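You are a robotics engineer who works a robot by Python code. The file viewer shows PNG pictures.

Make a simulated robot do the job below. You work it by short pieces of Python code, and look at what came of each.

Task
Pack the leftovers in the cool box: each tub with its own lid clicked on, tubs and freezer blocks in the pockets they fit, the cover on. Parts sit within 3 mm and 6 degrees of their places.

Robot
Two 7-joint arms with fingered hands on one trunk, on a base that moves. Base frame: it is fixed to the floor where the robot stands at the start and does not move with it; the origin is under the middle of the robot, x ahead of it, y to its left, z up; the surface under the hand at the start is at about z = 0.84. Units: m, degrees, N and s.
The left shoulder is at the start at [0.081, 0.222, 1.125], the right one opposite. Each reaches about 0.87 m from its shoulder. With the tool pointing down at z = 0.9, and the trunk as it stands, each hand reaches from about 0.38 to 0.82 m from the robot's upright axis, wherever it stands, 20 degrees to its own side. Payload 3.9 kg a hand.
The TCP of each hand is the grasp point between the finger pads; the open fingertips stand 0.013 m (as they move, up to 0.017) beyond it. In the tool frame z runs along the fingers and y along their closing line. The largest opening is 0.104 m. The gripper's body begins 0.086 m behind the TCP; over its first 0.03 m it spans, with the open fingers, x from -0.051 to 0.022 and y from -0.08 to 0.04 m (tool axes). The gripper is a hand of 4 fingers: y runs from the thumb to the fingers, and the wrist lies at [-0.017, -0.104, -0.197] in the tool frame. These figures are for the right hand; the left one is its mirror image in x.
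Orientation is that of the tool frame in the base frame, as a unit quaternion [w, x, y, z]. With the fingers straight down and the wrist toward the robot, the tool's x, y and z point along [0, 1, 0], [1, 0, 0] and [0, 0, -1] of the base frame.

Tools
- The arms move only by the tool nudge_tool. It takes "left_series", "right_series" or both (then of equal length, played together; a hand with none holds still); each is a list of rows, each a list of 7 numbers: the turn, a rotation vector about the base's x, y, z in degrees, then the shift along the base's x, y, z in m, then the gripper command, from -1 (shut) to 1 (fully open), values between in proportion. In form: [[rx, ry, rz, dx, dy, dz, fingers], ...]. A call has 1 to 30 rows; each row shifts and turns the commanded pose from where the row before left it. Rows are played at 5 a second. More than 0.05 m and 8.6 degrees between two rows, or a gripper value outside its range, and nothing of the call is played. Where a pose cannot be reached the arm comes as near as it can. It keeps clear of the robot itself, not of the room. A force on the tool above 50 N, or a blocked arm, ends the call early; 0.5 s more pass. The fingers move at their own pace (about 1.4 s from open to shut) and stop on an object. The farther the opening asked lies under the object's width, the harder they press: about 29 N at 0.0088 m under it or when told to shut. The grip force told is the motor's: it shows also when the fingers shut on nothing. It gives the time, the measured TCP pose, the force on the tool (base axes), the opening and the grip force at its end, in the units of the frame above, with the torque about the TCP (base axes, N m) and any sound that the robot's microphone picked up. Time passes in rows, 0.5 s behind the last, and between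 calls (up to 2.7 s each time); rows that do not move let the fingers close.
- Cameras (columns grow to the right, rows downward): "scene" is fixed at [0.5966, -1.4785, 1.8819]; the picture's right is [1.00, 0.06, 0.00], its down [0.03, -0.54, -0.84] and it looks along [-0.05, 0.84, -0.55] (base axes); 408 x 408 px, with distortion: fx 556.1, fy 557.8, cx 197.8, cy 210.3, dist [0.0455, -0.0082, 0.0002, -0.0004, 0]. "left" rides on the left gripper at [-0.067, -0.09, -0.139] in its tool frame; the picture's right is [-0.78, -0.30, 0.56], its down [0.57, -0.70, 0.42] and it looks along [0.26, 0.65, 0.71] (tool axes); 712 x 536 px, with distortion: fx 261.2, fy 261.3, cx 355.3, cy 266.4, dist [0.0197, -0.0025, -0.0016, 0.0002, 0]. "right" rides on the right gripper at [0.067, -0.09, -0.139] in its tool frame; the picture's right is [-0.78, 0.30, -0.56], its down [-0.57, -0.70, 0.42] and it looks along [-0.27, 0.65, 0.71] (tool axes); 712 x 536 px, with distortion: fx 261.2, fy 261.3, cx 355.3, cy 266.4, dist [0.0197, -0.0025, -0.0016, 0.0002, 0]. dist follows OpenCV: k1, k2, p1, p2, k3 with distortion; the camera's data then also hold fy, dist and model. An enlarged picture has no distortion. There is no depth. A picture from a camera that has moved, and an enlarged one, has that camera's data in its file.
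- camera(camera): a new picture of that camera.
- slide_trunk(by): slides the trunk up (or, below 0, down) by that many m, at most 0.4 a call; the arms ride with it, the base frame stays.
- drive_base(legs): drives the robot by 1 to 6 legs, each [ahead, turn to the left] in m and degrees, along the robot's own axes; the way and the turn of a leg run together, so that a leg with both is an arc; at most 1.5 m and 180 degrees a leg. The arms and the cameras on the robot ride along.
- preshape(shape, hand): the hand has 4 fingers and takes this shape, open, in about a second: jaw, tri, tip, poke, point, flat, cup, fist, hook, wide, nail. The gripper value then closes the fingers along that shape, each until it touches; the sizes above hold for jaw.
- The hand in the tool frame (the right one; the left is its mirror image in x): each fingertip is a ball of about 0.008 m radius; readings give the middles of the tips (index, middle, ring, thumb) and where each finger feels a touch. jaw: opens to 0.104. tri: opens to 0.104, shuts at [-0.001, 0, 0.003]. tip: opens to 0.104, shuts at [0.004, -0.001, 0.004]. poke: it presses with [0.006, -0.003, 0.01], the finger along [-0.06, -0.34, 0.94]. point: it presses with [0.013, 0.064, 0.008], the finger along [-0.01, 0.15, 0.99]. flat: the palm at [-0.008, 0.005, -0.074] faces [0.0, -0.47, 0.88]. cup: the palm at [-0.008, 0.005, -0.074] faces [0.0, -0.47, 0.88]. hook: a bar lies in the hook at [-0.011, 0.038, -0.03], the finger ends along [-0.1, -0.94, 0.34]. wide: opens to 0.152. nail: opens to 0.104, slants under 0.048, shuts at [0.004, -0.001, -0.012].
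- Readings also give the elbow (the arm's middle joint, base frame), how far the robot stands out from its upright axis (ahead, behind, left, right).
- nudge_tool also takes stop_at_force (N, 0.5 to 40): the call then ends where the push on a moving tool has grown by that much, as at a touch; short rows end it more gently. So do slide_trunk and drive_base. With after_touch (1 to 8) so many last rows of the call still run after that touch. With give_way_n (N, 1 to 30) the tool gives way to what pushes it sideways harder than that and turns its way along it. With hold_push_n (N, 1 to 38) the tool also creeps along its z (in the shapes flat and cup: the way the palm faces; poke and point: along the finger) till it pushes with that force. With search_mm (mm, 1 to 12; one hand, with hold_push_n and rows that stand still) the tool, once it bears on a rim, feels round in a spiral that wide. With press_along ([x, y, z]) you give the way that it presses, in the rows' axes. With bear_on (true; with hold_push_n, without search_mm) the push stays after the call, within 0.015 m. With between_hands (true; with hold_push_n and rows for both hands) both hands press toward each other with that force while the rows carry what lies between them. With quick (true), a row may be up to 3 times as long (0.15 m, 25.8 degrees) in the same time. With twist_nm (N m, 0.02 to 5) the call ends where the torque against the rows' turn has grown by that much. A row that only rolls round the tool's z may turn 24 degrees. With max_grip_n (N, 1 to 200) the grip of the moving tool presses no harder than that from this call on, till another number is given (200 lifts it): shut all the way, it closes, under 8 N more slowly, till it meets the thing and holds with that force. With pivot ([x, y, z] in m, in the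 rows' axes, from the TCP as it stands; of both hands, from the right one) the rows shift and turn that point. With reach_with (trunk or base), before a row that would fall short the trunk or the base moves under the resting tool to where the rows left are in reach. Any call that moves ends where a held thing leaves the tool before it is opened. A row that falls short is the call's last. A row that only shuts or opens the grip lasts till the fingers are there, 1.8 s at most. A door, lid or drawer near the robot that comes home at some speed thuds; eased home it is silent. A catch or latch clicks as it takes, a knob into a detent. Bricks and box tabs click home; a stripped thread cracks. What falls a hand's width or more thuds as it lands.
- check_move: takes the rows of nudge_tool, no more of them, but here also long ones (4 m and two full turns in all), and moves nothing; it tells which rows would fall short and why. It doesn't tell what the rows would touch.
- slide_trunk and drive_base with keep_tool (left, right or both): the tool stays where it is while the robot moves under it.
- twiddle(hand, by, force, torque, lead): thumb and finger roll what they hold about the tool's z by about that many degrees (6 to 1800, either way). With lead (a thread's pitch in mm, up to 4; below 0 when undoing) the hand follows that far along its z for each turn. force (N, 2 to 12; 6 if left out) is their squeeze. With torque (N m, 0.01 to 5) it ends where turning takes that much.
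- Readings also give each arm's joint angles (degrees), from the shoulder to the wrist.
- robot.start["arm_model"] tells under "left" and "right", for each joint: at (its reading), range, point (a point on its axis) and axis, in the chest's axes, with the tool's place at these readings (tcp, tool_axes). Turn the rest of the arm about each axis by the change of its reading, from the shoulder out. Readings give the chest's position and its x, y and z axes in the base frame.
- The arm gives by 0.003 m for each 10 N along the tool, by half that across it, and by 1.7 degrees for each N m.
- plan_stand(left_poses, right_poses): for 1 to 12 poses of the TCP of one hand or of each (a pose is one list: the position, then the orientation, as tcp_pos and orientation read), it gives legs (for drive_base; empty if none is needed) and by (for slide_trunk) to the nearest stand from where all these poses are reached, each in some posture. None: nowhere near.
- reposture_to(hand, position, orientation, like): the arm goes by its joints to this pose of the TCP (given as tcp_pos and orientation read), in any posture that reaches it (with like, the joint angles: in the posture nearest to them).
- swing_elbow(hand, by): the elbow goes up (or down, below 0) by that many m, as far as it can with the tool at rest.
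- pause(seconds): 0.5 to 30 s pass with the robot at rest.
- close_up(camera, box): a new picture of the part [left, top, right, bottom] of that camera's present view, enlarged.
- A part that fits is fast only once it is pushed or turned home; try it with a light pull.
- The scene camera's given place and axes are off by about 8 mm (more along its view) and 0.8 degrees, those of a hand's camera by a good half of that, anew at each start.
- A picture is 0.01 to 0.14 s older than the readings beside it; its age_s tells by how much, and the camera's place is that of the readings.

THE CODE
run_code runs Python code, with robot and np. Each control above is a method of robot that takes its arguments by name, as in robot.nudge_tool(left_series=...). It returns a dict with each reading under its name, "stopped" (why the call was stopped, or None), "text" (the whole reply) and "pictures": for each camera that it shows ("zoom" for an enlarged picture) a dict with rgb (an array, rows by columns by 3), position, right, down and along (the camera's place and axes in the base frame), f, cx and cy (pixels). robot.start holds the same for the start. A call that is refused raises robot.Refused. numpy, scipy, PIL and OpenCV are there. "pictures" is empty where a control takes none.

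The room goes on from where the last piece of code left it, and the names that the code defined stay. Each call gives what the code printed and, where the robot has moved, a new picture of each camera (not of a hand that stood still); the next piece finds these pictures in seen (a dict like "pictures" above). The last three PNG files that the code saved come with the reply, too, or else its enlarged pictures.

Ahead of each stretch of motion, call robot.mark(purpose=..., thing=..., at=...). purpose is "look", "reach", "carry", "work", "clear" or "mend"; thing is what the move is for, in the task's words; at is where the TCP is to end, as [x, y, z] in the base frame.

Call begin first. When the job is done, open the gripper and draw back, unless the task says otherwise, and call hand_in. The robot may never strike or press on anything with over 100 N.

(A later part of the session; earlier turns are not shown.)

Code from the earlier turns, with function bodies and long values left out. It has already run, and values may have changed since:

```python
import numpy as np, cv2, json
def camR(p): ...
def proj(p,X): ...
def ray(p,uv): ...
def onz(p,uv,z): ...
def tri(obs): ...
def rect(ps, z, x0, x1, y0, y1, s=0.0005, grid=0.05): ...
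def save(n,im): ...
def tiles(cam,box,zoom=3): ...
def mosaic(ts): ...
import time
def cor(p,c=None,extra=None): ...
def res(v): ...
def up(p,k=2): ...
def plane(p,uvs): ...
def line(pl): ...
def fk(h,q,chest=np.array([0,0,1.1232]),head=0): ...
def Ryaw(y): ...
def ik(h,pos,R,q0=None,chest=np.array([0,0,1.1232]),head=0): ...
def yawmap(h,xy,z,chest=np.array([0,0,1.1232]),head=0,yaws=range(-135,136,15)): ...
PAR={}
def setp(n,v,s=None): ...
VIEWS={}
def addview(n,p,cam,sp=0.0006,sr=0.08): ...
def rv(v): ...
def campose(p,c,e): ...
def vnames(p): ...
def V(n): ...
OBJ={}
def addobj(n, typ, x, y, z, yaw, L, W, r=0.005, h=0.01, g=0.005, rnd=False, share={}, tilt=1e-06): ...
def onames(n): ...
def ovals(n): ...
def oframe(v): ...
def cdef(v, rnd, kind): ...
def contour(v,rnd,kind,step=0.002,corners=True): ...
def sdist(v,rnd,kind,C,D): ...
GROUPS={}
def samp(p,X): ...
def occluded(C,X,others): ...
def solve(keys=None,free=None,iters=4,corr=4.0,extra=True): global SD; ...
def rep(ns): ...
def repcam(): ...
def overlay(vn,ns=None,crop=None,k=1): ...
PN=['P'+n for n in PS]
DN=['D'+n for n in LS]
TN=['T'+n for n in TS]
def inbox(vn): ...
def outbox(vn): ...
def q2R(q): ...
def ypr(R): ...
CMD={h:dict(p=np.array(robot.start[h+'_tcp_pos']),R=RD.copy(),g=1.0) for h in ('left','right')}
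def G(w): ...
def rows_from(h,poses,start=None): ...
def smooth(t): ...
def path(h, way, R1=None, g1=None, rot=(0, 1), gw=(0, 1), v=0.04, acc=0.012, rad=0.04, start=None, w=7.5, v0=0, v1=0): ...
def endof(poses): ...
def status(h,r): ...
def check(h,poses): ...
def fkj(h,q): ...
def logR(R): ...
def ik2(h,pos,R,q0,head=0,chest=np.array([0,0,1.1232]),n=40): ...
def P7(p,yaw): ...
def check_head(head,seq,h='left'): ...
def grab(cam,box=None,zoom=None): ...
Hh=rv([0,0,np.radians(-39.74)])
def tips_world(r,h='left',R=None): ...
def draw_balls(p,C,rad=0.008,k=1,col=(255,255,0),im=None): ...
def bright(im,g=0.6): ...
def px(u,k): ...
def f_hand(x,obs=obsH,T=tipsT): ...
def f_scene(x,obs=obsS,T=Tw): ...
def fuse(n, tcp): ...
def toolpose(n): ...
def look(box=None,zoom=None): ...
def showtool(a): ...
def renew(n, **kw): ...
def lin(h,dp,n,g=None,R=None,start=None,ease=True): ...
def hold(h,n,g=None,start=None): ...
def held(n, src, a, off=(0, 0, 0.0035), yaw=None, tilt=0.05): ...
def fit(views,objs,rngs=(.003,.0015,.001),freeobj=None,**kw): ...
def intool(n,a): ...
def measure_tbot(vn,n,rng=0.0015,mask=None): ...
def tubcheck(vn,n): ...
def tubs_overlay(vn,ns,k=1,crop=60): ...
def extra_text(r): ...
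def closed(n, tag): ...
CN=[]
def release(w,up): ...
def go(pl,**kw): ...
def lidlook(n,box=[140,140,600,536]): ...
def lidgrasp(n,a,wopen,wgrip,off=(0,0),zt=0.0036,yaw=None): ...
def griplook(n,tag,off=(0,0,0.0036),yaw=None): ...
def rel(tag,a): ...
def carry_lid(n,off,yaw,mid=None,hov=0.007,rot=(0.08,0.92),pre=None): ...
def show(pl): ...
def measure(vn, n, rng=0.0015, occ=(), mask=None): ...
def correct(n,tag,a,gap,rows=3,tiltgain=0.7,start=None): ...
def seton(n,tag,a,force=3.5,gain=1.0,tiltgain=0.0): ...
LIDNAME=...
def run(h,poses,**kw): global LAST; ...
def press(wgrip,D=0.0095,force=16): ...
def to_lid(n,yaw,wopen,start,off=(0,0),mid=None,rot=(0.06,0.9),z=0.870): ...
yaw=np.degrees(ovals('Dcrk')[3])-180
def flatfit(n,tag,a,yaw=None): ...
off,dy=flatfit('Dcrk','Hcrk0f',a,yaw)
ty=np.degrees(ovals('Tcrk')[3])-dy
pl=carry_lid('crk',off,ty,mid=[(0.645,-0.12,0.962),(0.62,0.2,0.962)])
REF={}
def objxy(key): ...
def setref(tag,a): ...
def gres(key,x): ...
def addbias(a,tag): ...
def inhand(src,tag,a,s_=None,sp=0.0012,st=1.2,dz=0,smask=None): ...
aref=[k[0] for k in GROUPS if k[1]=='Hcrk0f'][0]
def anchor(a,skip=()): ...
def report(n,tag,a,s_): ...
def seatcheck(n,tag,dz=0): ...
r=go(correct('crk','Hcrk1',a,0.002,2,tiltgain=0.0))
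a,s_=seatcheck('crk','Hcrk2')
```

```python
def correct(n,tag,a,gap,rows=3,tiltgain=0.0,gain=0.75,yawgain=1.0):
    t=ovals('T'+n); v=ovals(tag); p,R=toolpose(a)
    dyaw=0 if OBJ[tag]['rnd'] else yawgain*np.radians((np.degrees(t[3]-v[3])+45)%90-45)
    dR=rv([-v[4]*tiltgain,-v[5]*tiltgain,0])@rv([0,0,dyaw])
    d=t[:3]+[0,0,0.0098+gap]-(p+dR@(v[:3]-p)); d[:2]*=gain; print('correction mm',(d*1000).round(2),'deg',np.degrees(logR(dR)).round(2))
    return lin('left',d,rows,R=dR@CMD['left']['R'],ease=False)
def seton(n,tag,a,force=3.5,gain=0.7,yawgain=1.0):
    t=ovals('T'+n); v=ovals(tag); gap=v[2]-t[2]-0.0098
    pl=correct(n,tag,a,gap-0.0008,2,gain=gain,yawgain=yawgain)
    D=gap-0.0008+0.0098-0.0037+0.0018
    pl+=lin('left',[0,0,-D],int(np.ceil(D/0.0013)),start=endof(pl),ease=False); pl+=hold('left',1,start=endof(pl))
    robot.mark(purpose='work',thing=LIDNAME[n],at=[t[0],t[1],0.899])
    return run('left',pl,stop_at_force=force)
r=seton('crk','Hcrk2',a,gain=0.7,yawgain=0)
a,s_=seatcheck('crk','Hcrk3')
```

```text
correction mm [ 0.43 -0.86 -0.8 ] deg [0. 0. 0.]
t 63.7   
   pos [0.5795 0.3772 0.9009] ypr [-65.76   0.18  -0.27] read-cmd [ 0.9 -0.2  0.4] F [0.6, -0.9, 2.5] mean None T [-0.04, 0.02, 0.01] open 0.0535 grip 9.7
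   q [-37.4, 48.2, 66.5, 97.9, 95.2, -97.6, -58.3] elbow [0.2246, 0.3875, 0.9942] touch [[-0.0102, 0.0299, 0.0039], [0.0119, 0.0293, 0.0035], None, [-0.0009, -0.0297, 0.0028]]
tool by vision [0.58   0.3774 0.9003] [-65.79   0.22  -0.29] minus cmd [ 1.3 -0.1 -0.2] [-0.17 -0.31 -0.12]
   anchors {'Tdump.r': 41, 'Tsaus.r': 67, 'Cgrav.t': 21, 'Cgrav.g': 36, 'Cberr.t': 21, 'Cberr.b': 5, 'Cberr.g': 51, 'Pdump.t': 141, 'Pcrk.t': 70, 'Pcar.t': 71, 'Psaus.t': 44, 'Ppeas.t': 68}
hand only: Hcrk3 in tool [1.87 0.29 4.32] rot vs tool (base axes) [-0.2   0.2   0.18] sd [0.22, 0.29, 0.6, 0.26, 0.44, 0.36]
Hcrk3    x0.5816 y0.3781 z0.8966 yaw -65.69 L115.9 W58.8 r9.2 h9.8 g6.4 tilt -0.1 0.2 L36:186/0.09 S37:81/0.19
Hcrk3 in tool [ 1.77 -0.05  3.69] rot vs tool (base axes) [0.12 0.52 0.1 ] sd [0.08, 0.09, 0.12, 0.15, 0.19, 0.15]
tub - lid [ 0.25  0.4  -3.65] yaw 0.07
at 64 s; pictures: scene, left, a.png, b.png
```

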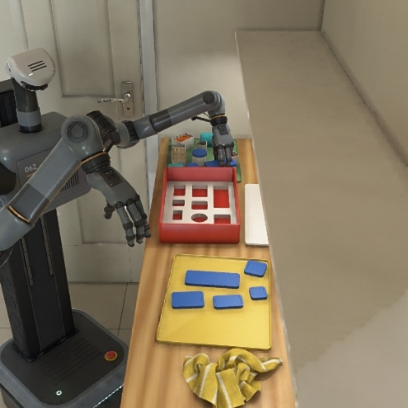

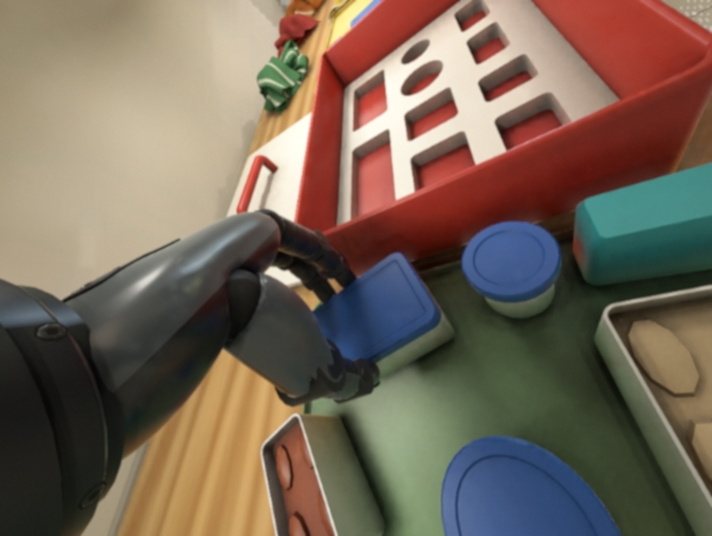

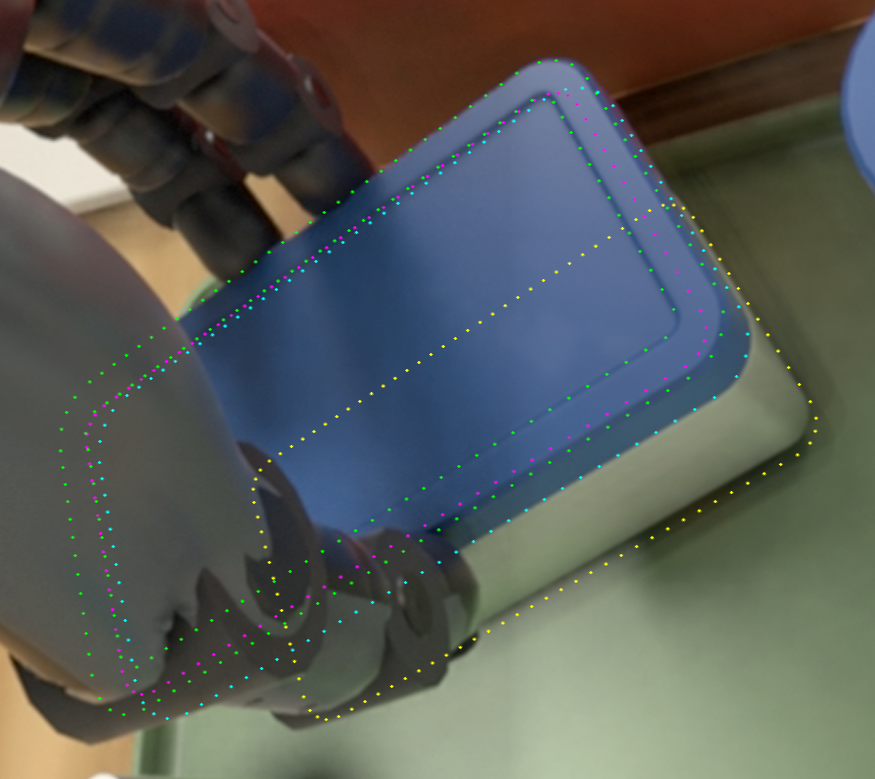

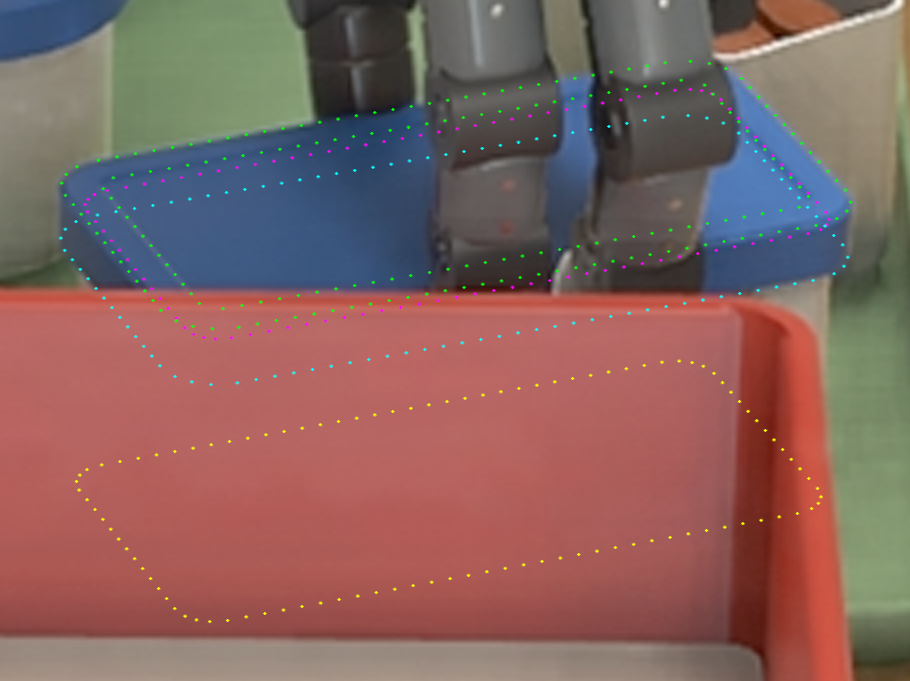

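```python
r=press(0.0445,D=0.009)
a,s_=seatcheck('crk','Hcrk4',dz=-0.002)
```

```text
t 65.7   
   pos [0.5791 0.376  0.8972] ypr [-65.76   0.6   -0.48] read-cmd [ 0.5 -1.4  5.7] F [0.2, 0.8, 15.9] mean None T [0.0, 0.0, 0.0] open 0.0509 grip 23.4
   q [-37.3, 47.8, 66.1, 98.0, 94.8, -97.2, -58.7] elbow [0.2206, 0.3867, 0.9952] touch [[-0.0104, 0.0285, 0.0042], [0.0108, 0.0287, 0.0028], None, [0.0014, -0.03, 0.0026]]
tool by vision [0.5794 0.3762 0.8979] [-65.83   0.63  -0.34] minus cmd [ 0.8 -1.2  6.4] [-0.05 -0.72 -0.15]
   anchors {'Tdump.r': 40, 'Tsaus.r': 65, 'Cgrav.t': 20, 'Cgrav.g': 34, 'Cberr.t': 23, 'Cberr.b': 5, 'Cberr.g': 51, 'Pdump.t': 139, 'Pcrk.t': 66, 'Pcar.t': 69, 'Psaus.t': 39, 'Ppeas.t': 64}
hand only: Hcrk4 in tool [ 2.56 -0.19  2.27] rot vs tool (base axes) [-0.29  0.13 -0.35] sd [0.23, 0.28, 0.6, 0.26, 0.44, 0.37]
Hcrk4    x0.5815 y0.3776 z0.8961 yaw -66.45 L115.9 W58.8 r9.2 h9.8 g6.4 tilt -0.1 0.1 L38:175/0.09 S39:75/0.18
Hcrk4 in tool [ 2.47 -0.45  1.8 ] rot vs tool (base axes) [-0.03  0.86 -0.63] sd [0.09, 0.1, 0.13, 0.17, 0.19, 0.16]
tub - lid [ 0.33  0.87 -3.2 ] yaw 0.83
at 66 s; pictures: scene, a.png, b.png
```

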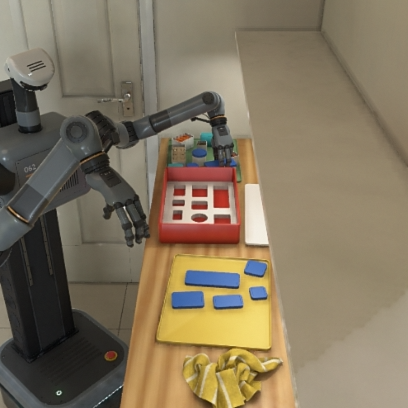

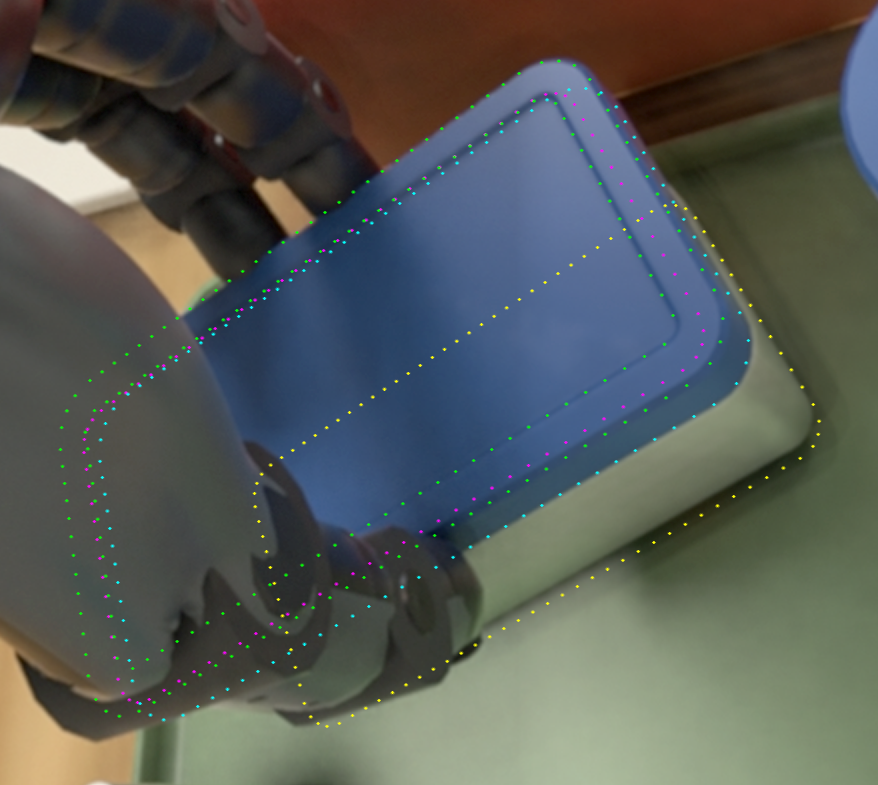

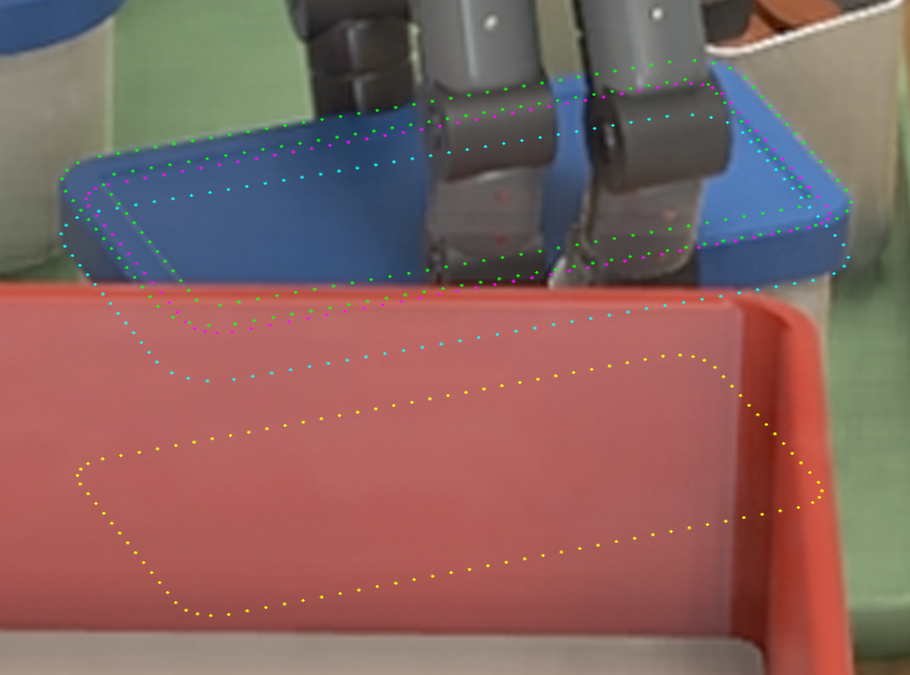

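```python
pl=lin('left',[0,0,-0.0045],5,ease=False); pl+=hold('left',1,start=endof(pl))
r=run('left',pl,stop_at_force=14)
a,s_=seatcheck('crk','Hcrk5',dz=-0.003)
```

```text
t 67.3   HEARD snap
   pos [0.5797 0.3763 0.8959] ypr [-65.76   0.74  -0.39] read-cmd [ 1.1 -1.1  8.9] F [0.4, 1.0, 21.5] mean None T [-0.03, 0.0, 0.05] open 0.0505 grip 19.0
   q [-37.2, 47.7, 65.8, 97.9, 94.5, -96.8, -58.9] elbow [0.2248, 0.3891, 0.994] touch [[-0.0101, 0.0283, 0.0047], [0.0112, 0.0295, 0.0027], None, [0.0012, -0.0313, 0.0028]]
tool by vision [0.5798 0.376  0.896 ] [-65.77   0.78  -0.32] minus cmd [ 1.1 -1.4  9. ] [ 0.02 -0.84 -0.09]
   anchors {'Tdump.r': 38, 'Tsaus.r': 65, 'Cgrav.t': 20, 'Cgrav.g': 33, 'Cberr.t': 25, 'Cberr.b': 9, 'Cberr.g': 51, 'Pdump.t': 139, 'Pcrk.t': 62, 'Pcar.t': 69, 'Psaus.t': 35, 'Ppeas.t': 60}
hand only: Hcrk5 in tool [ 2.72 -0.72  1.16] rot vs tool (base axes) [-0.27  0.36 -0.4 ] sd [0.24, 0.29, 0.6, 0.28, 0.45, 0.39]
Hcrk5    x0.5818 y0.3779 z0.8952 yaw -66.45 L115.9 W58.8 r9.2 h9.8 g6.4 tilt -0.1 0.2 L40:170/0.10 S41:85/0.19
Hcrk5 in tool [ 2.66 -0.91  0.81] rot vs tool (base axes) [-0.11  1.   -0.69] sd [0.09, 0.09, 0.12, 0.16, 0.19, 0.15]
tub - lid [-0.    0.6  -2.33] yaw 0.83
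at 67 s; pictures: scene, a.png, b.png
```

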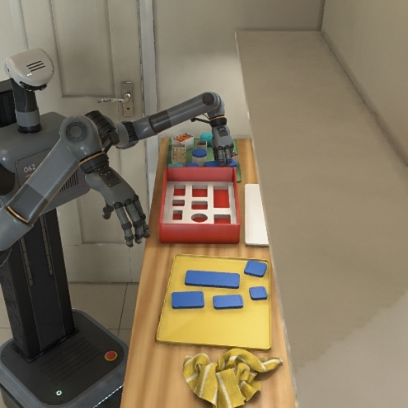

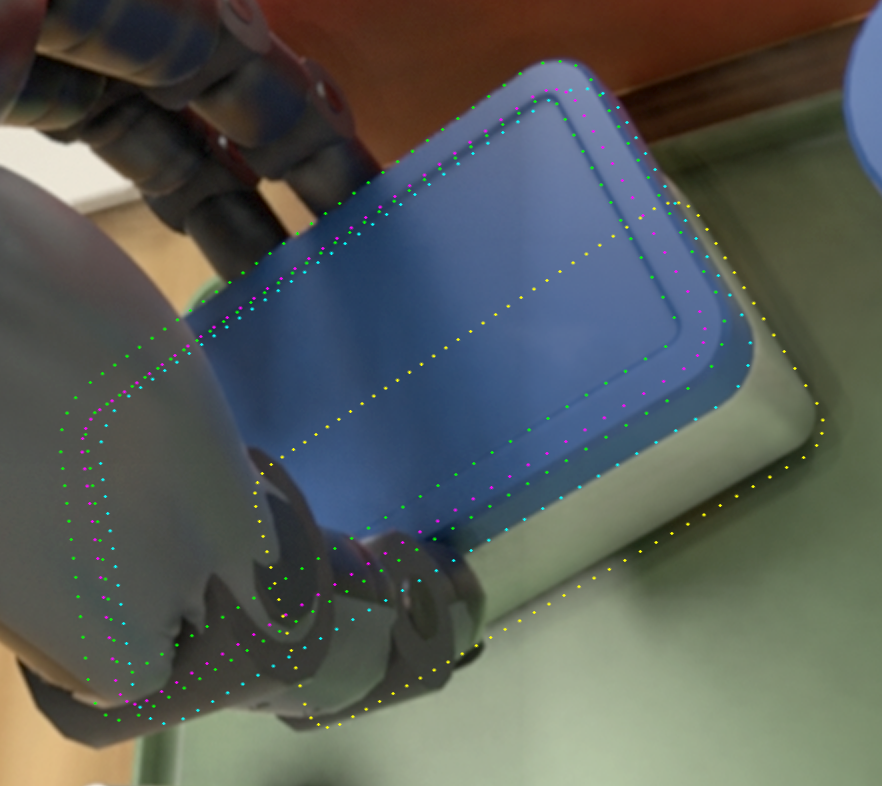

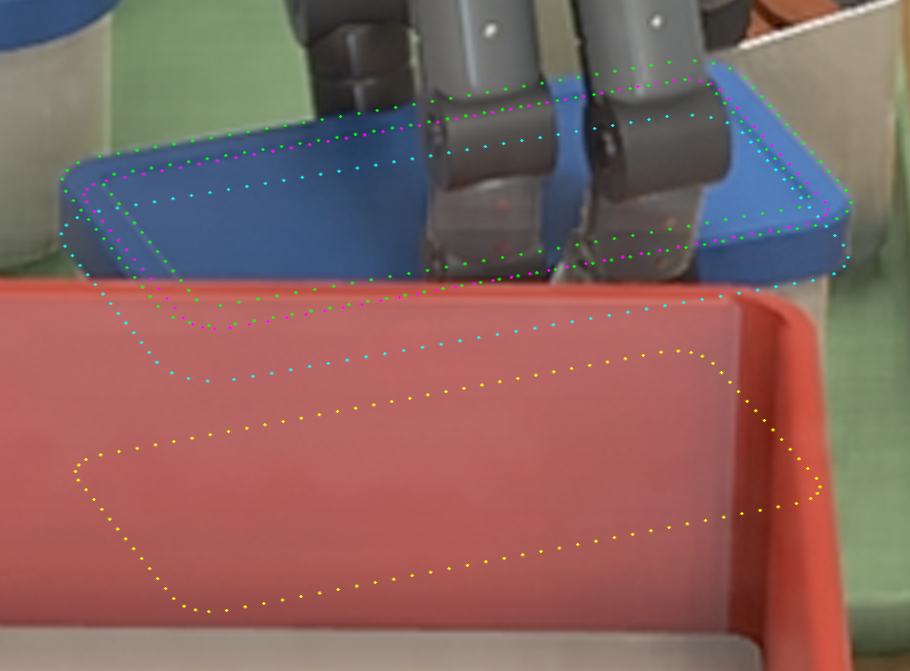

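```python
closed('crk','Hcrk5')
def next_lid(prev,wrel,n,yaw,wopen,mid,rot=(0.1,0.9),off=(0,0)):
    up=float(np.clip(toolpose(a)[0][2]-CMD['left']['p'][2],0,0.02))
    pl=release(wrel,up); e=endof(pl); pl2=to_lid(n,yaw,wopen,e,mid=mid,rot=rot,off=off)
    print('min wrist dist',min(np.linalg.norm(p+R@[0.017,-0.104,-0.197]-(Hh@np.array([0.081,0.222,0])+[0,0,1.125])) for p,R,g in pl2).round(3),len(pl2))
    rc=robot.check_move(left_series=rows_from('left',pl2+lin('left',[0,0,-0.015],1,start=endof(pl2))))
    if 'every row' not in rc['text']: print(rc['text']); return None
    robot.mark(purpose='clear',thing=LIDNAME[prev],at=list(e['p'])); r=go(pl)
    robot.mark(purpose='reach',thing=LIDNAME[n],at=[*ovals('D'+n)[:2],0.856]); r=go(pl2)
    return lidlook('D'+n)[0]
yaw=np.degrees(ovals('Dsaus')[3])-180
a=next_lid('crk',0.066,'saus',yaw,0.058,[(0.615,0.18,0.962),(0.63,-0.12,0.962)]) or a
```

```text
min wrist dist 0.406 21
t 68.9   
   pos [0.5808 0.378  0.8957] ypr [-6.587e+01  6.000e-02 -2.500e-01] read-cmd [ 2.2  0.6 -0.8] F [0.5, 0.2, 0.1] mean None T [0.01, 0.01, 0.01] open 0.0653 grip 0.1
   q [-37.2, 47.8, 65.9, 97.8, 94.7, -97.3, -58.7] elbow [0.228, 0.3869, 0.9949] touch None
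t 73.6   
   pos [ 0.6236 -0.3355  0.8702] ypr [-81.98   0.33  -0.14] read-cmd [ 2.4 -0.5  0.2] F [-1.2, 0.7, 1.2] mean None T [-0.03, -0.01, 0.03] open 0.0578 grip 0.1
   q [50.7, 42.7, -40.3, 84.8, 65.2, -63.4, -3.1] elbow [0.4738, 0.0861, 1.0173] touch None
tool by vision [ 0.6221 -0.3356  0.8698] [-81.94   0.22  -0.14] minus cmd [ 0.8 -0.7 -0.2] [-0.11 -0.24 -0.03]
Dsaus in tool [-0.8 -0.8 17.1]
Dsaus    x0.6212 y-0.3350 z0.8527 yaw  98.10 L80.6 W45.8 r9.2 h9.8 g6.4  L20:61/0.09 L21:55/0.10 L30:139/0.01 L31:127/0.02 L42:101/0.09
at 74 s; pictures: scene, left, a.png
```

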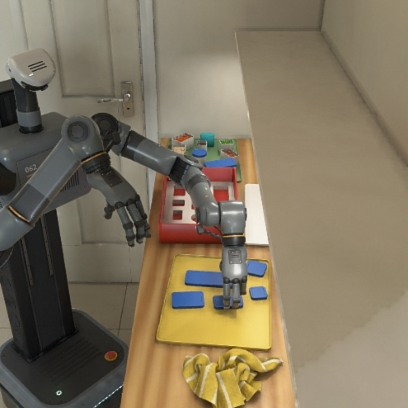

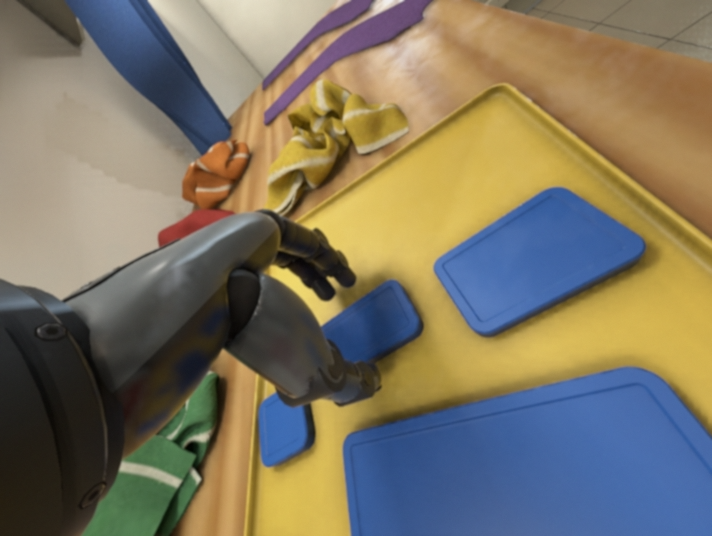

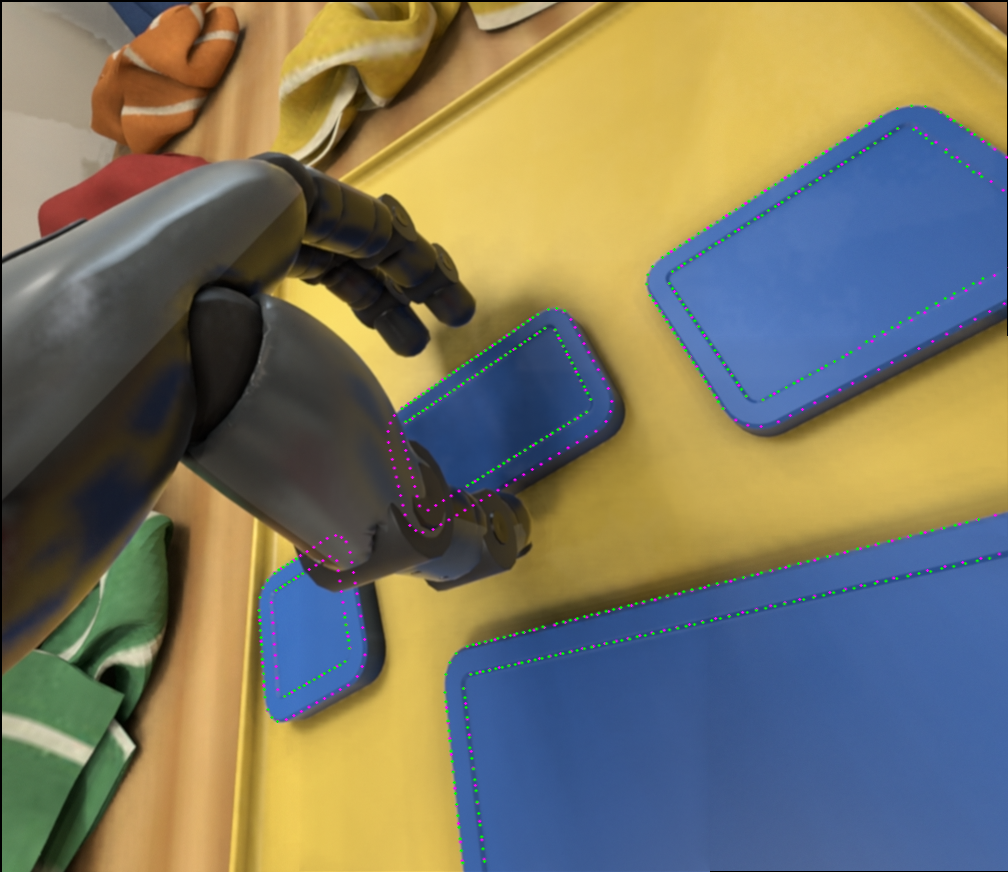

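```python
def take_lid(n,a,yaw,wopen,wgrip,off=(0,0),lyaw=None):
    r=lidgrasp('D'+n,a,wopen,wgrip,yaw=yaw,off=off,zt=0.0038)
    b=look([140,140,600,536]); fit([b],[m for m in DN if m!='D'+n],freeobj=[],rngs=(.003,.0012)); showtool(b)
    tag='H'+n+'0f'; held(tag,'D'+n,b,off=(off[0],off[1],0.0036),yaw=yaw if lyaw is None else lyaw,tilt=1e-6); setp(f'{tag}.z',PAR['lid.z'],1e-6); fit([b],[tag]); rep([tag]); intool(tag,b)
    setref(tag,b); save('a.png',tubs_overlay(b,[tag],2,120)); DN.remove('D'+n); return (b,*rel(tag,b))
a,off,dy=take_lid('saus',a,yaw,0.054,0.0378)
```

```text
shift mm [ -0.8   0.7 -13.3]
t 75.9   
   pos [ 0.6225 -0.3349  0.8566] ypr [-81.85  -0.13  -0.22] read-cmd [ 2.1 -0.6 -0.1] F [0.2, 0.2, 3.1] mean [-0.19, 0.7, 2.34] T [0.07, 0.03, 0.02] open 0.0392 grip 13.0
   q [49.8, 42.2, -40.6, 83.9, 65.1, -62.4, -3.7] elbow [0.4711, 0.086, 1.0145] touch [[-0.0097, 0.0232, 0.0033], [0.0107, 0.0232, 0.0043], None, [0.001, -0.0239, 0.0037]]
tool by vision [ 0.6213 -0.3349  0.8569] [-8.193e+01 -2.500e-01 -7.000e-02] minus cmd [ 0.9 -0.6  0.2] [-0.18  0.07 -0.05]
Hsaus0f  x0.6215 y-0.3346 z0.8527 yaw -82.53 L80.6 W45.8 r9.2 h9.8 g6.4  L43:85/0.10
Hsaus0f in tool [ 0.2  -0.32  4.24] rot vs tool (base axes) [ 0.12 -0.23 -0.61] sd [0.13, 0.12, 0.0, 0.28, 0.0, 0.0]
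at 76 s; pictures: scene, left, a.png
```

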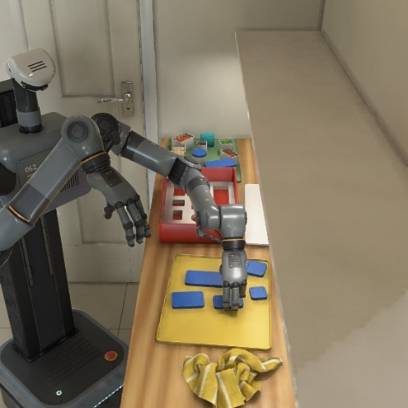

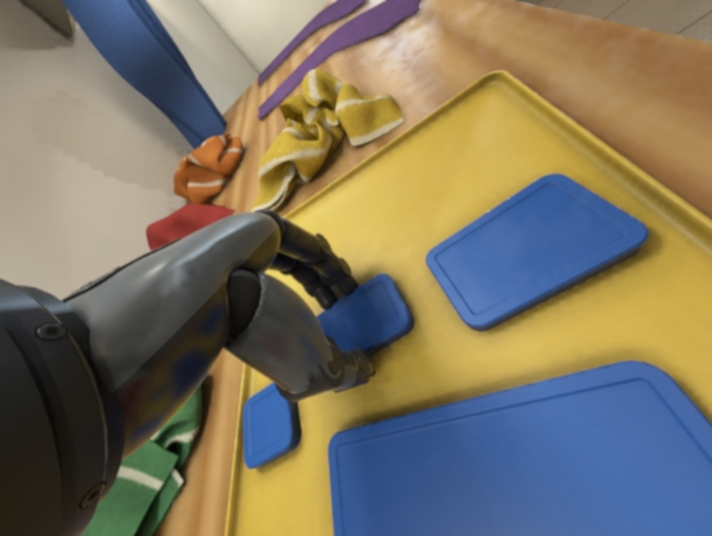

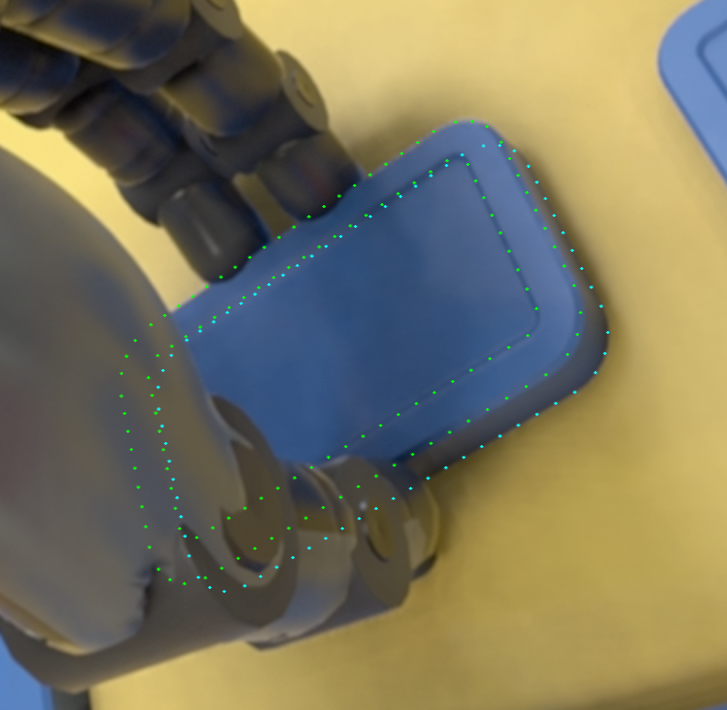

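```python
def bring_lid(n,off,ty,mid,rot=(0.08,0.92),bias=(0.0013,0,-0.0005)):
    pl=carry_lid(n,off+Ryaw(ty).T@np.array(bias),ty,mid=mid,rot=rot,hov=0.0065)
    print('min wrist dist',min(np.linalg.norm(p+R@[0.017,-0.104,-0.197]-(Hh@np.array([0.081,0.222,0])+[0,0,1.125])) for p,R,g in pl).round(3),len(pl))
    robot.mark(purpose='carry',thing=LIDNAME[n],at=[*ovals('T'+n)[:2],0.899])
    r=go(pl)
    return seatcheck(n,'H'+n+'1') if r else (None,None)
ty=np.degrees(ovals('Tsaus')[3])-dy
a,s_=bring_lid('saus',off,ty,[(0.645,-0.08,0.962),(0.65,0.25,0.962)])
```

```text
min wrist dist 0.347 26
t 81.8   
   pos [0.6172 0.4746 0.9131] ypr [37.18  0.1  -0.21] read-cmd [ 2.1  0.9 -0.9] F [-0.1, 0.1, -0.7] mean None T [0.01, 0.02, 0.02] open 0.0405 grip 9.3
   q [-44.0, 44.2, 57.9, 110.0, 38.7, -80.3, 44.4] elbow [0.1924, 0.3927, 0.9966] touch [[-0.0099, 0.0214, 0.0037], [0.0115, 0.0216, 0.0045], None, [-0.0001, -0.0241, 0.003]]
tool by vision [0.6169 0.4741 0.9127] [37.3   0.12 -0.11] minus cmd [ 1.8  0.5 -1.3] [ 0.16 -0.01  0.16]
   anchors {'Toli.r': 64, 'Cgrav.b': 14, 'Cgrav.g': 28, 'Ccrk.t': 25, 'Ccrk.g': 100}
hand only: Hsaus1 in tool [ 0.24 -0.85  5.12] rot vs tool (base axes) [ 0.12 -0.07 -0.16] sd [0.27, 0.4, 0.74, 0.51, 0.63, 0.65]
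Hsaus1   x0.6159 y0.4736 z0.9080 yaw  37.30 L80.6 W45.8 r9.2 h9.8 g6.4 tilt 0.3 0.2 L44:91/0.08 S45:46/0.12
Hsaus1 in tool [ 0.16 -1.12  4.65] rot vs tool (base axes) [0.17 0.19 0.  ] sd [0.17, 0.26, 0.4, 0.4, 0.5, 0.45]
tub - lid [  0.14   0.06 -15.11] yaw -0.77
at 82 s; pictures: scene, left, a.png, b.png
```

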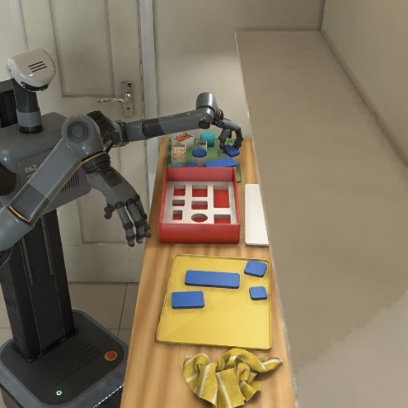

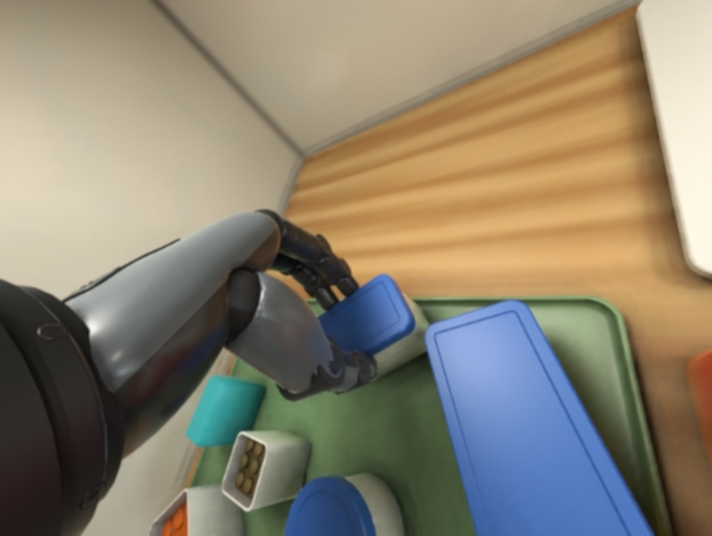

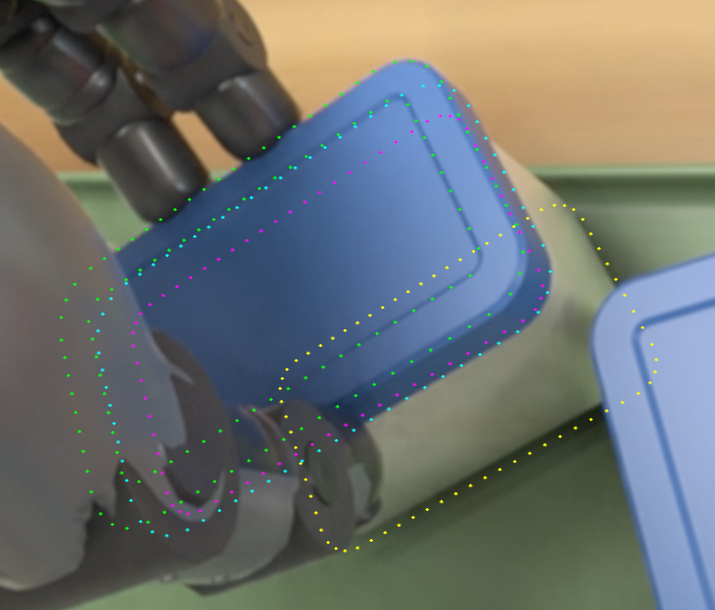

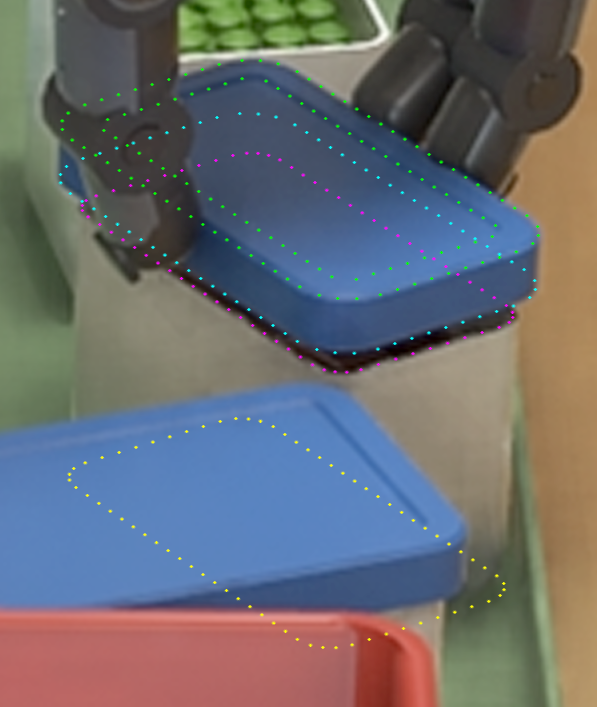

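```python
r=seton('saus','Hsaus1',a,gain=0.7,yawgain=0.8)
a,s_=seatcheck('saus','Hsaus2')
```

```text
correction mm [ 0.1   0.03 -0.8 ] deg [ 0.    0.   -0.62]
t 84.5   
   pos [0.6175 0.4742 0.9006] ypr [36.51  0.1  -0.2 ] read-cmd [ 2.3  0.5 -0.1] F [0.9, 0.2, 1.4] mean None T [-0.01, 0.02, -0.04] open 0.0405 grip 8.5
   q [-43.7, 43.4, 56.6, 109.5, 38.0, -78.6, 43.8] elbow [0.1916, 0.3872, 0.993] touch [[-0.0083, 0.0219, 0.0039], [0.0109, 0.022, 0.0042], None, [-0.0006, -0.0233, 0.0032]]
tool by vision [0.6178 0.4736 0.9009] [36.55  0.11 -0.22] minus cmd [ 2.6 -0.1  0.2] [ 0.22 -0.11  0.03]
   anchors {'Tpeas.r': 11, 'Toli.r': 64, 'Cgrav.b': 15, 'Cgrav.g': 24, 'Ccrk.t': 26, 'Ccrk.g': 99}
hand only: Hsaus2 in tool [ 0.38 -0.84  4.94] rot vs tool (base axes) [ 0.17 -0.13 -0.15] sd [0.28, 0.4, 0.73, 0.51, 0.63, 0.65]
Hsaus2   x0.6167 y0.4732 z0.8964 yaw  36.44 L80.6 W45.8 r9.2 h9.8 g6.4 tilt 0.3 -0.0 L46:91/0.08 S47:47/0.20
Hsaus2 in tool [ 0.29 -1.08  4.51] rot vs tool (base axes) [ 0.12  0.11 -0.11] sd [0.17, 0.24, 0.38, 0.41, 0.49, 0.48]
tub - lid [-0.73  0.45 -3.48] yaw 0.09
at 85 s; pictures: scene, left, a.png, b.png
```

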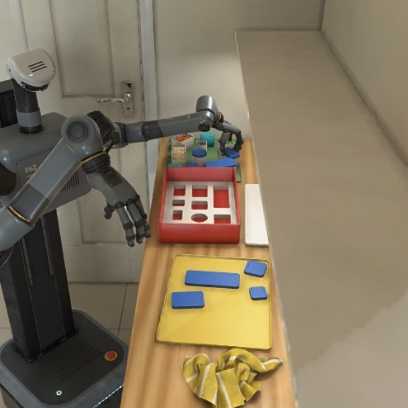

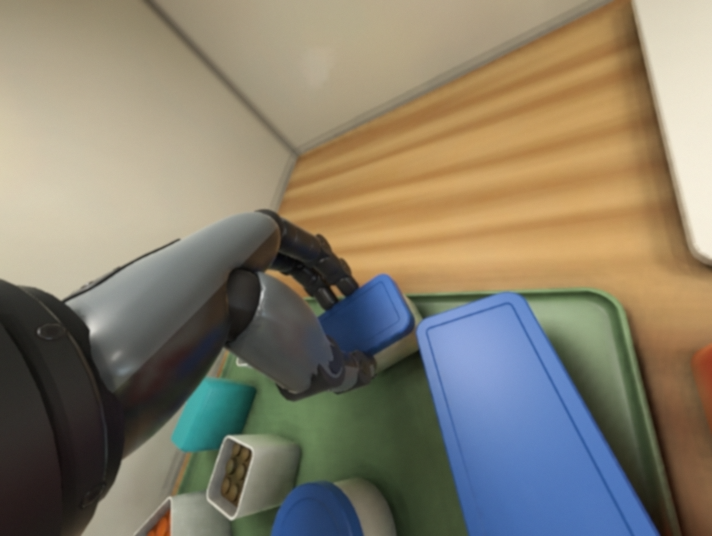

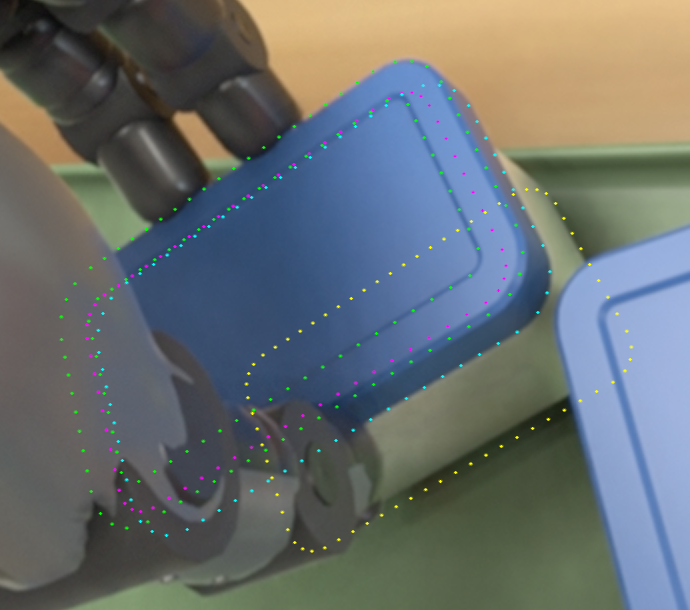

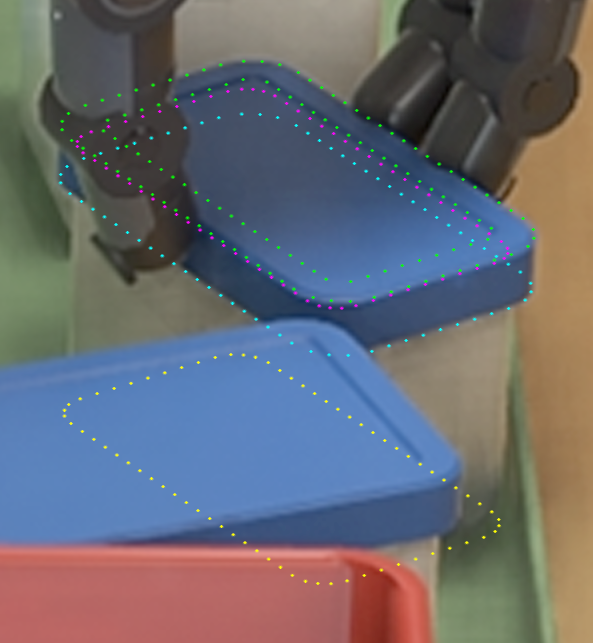

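```python
def press(wgrip,D=0.012,force=22):
    pl=[(p,R,G(wgrip)) for p,R,g in lin('left',[0,0,-D],9,ease=False)]; pl+=hold('left',1,start=endof(pl))
    return run('left',pl,stop_at_force=force)
r=press(0.0315,D=0.012)
a,s_=seatcheck('saus','Hsaus3',dz=-0.002)
```

```text
t 86.8   HEARD snap
   pos [0.616  0.4732 0.8975] ypr [36.41  0.   -0.77] read-cmd [ 0.8 -0.5  8.8] F [0.1, 1.9, 14.2] mean None T [-0.01, 0.02, -0.01] open 0.0379 grip 22.4
   q [-44.2, 43.2, 55.9, 109.4, 37.6, -77.2, 44.3] elbow [0.1872, 0.3894, 0.9933] touch [[-0.0088, 0.0224, 0.0039], [0.0112, 0.022, 0.0028], None, [0.0, -0.0246, 0.0029]]
tool by vision [0.6174 0.4735 0.8976] [ 3.649e+01 -1.000e-02 -8.700e-01] minus cmd [ 2.2 -0.2  8.8] [ 0.51 -0.7  -0.03]
   anchors {'Tpeas.r': 12, 'Toli.r': 61, 'Cgrav.b': 11, 'Cgrav.g': 24, 'Ccrk.t': 25, 'Ccrk.g': 98}
hand only: Hsaus3 in tool [ 0.61 -0.49  2.97] rot vs tool (base axes) [-0.03  0.18 -0.08] sd [0.29, 0.41, 0.73, 0.52, 0.63, 0.64]
Hsaus3   x0.6165 y0.4735 z0.8950 yaw  36.53 L80.6 W45.8 r9.2 h9.8 g6.4 tilt 0.5 -0.2 L48:82/0.06 S49:51/0.19
Hsaus3 in tool [ 0.54 -0.74  2.55] rot vs tool (base axes) [-0.05  0.48  0.04] sd [0.15, 0.24, 0.34, 0.37, 0.44, 0.43]
tub - lid [-0.47  0.11 -2.1 ] yaw 0.01
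at 87 s; pictures: scene, left, a.png, b.png
```

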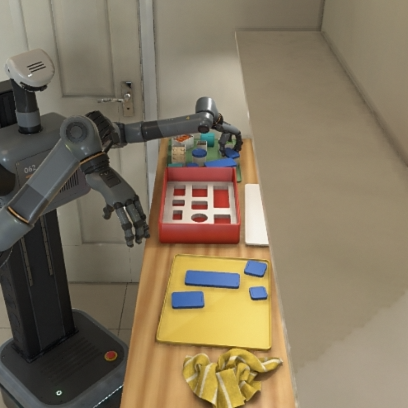

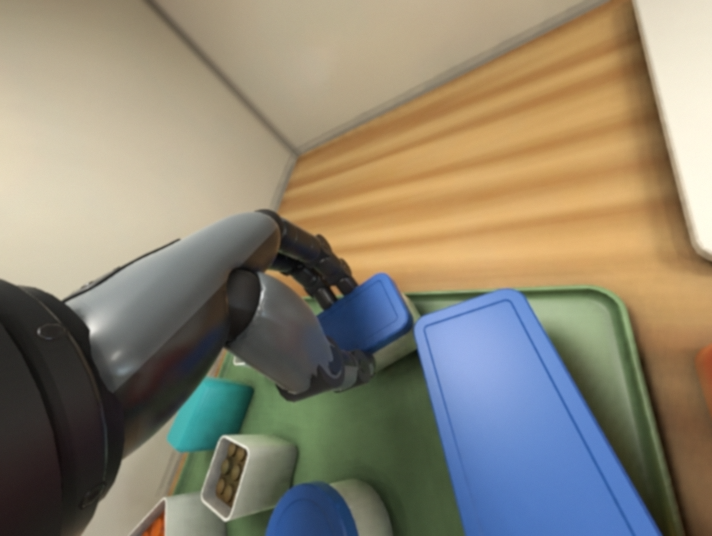

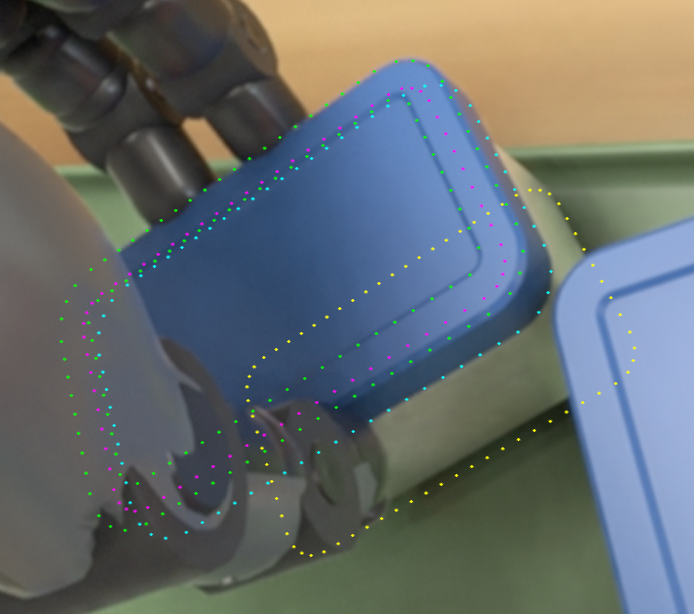

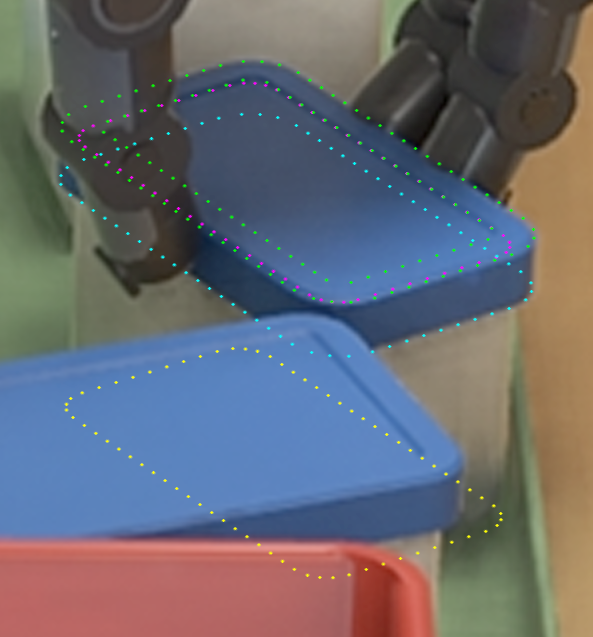

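```python
closed('saus','Hsaus3')
def glob(iters=2):
    solve(keys=[k for k in GROUPS if k[1][0]!='H'],iters=iters)
for vn in ('L44','L46','L48'): measure(vn,'Toli',.0015); measure(vn,'Tcar',.0015)
t0=time.time(); glob(); print(time.time()-t0); repcam(); rep(TN+CN)
yaw=np.degrees(ovals('Doli')[3])-180
a=next_lid('saus',0.054,'oli',yaw,0.057,[(0.65,0.25,0.962),(0.67,-0.08,0.962)],rot=(0.06,0.85)) or a
```

```text
3.4448812007904053
scene [ 4.5  4.5 -4.5] [ 0.29  0.38 -0.08] sd [0.65 0.69 0.96 0.02 0.02 0.02]
left [ 3.7 -4.3 -4.5] [-0.07  0.37 -0.18] sd [0.31 0.27 0.4  0.02 0.02 0.02]
right [ 2.7  1.9 -0. ] [-0.36  0.18 -0.51] sd [0.75 0.74 0.75 0.09 0.09 0.08]
Tdump    x0.4173 y0.4568 z0.8934 yaw   5.27 L150.4 W53.4 r6.4 h36.0 g5.0  L32:41/0.04 L34:45/0.04 L36:41/0.03 L38:40/0.03 L40:38/0.03
Tcar     x0.4216 y0.5978 z0.8934 yaw -38.28 L82.4 W53.4 r6.4 h44.0 g5.0  L12:120/0.01 S13:82/0.15 L14:110/0.01 L16:73/0.01 L18:67/0.00
Tpeas    x0.6004 y0.5746 z0.8934 yaw  12.93 L53.6 W53.4 r6.4 h50.5 g5.0  L14:25/0.07 L16:26/0.03 L18:27/0.04 L46:11/0.06 L48:12/0.07
Toli     x0.5024 y0.5516 z0.8934 yaw   3.31 L40.4 W40.4 r6.4 h50.0 g5.0  S13:26/0.21 L22:6/0.07 L44:64/0.04 L46:64/0.02 L48:61/0.03
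Cgrav    x0.4975 y0.4658 z0.8960 yaw  30.02 L58.7 W58.7 r9.3 h9.7 g6.5  L38:54/0.04 L40:53/0.05 L44:42/0.06 L46:39/0.06 L48:35/0.06
Cberr    x0.4786 y0.3523 z0.8961 yaw -31.98 L45.7 W45.7 r9.3 h9.7 g6.5  L32:74/0.03 L34:70/0.04 L36:77/0.04 L38:79/0.04 L40:85/0.04
Ccrk     x0.5818 y0.3775 z0.8959 yaw -66.34 L116.0 W58.9 r9.3 h9.7 g6.5  L44:125/0.06 L46:125/0.05 L48:123/0.06
Csaus    x0.6165 y0.4735 z0.8954 yaw  36.53 L80.8 W45.9 r9.3 h9.7 g6.5  
min wrist dist 0.366 25
t 88.2   
   pos [0.6161 0.4733 0.8976] ypr [36.51  0.15 -0.31] read-cmd [ 0.9 -0.4 -0.7] F [0.0, -0.3, 0.4] mean None T [-0.05, 0.02, 0.0] open 0.0539 grip 0.1
   q [-44.3, 43.4, 56.2, 109.5, 38.2, -77.9, 44.2] elbow [0.1875, 0.391, 0.9931] touch None
t 93.6   
   pos [ 0.7061 -0.2925  0.8686] ypr [-81.28   0.1   -0.24] read-cmd [ 1.1  2.2 -1.4] F [-0.2, -0.4, 0.1] mean None T [0.0, 0.0, 0.0] open 0.056 grip 0.0
   q [53.6, 43.3, -36.0, 69.1, 73.2, -63.9, -19.1] elbow [0.4782, 0.0787, 1.0358] touch None
tool by vision [ 0.7065 -0.2929  0.8693] [-81.19   0.22  -0.12] minus cmd [ 1.5  1.7 -0.7] [-0.09 -0.23  0.09]
Doli in tool [-1.8  1.5 16.5]
Doli     x0.7050 y-0.2947 z0.8528 yaw  98.71 L45.9 W45.8 r9.3 h9.7 g6.5  L20:24/0.05 L21:17/0.08 L42:50/0.08 L43:57/0.06 L50:78/0.08
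at 94 s; pictures: scene, left, a.png
```

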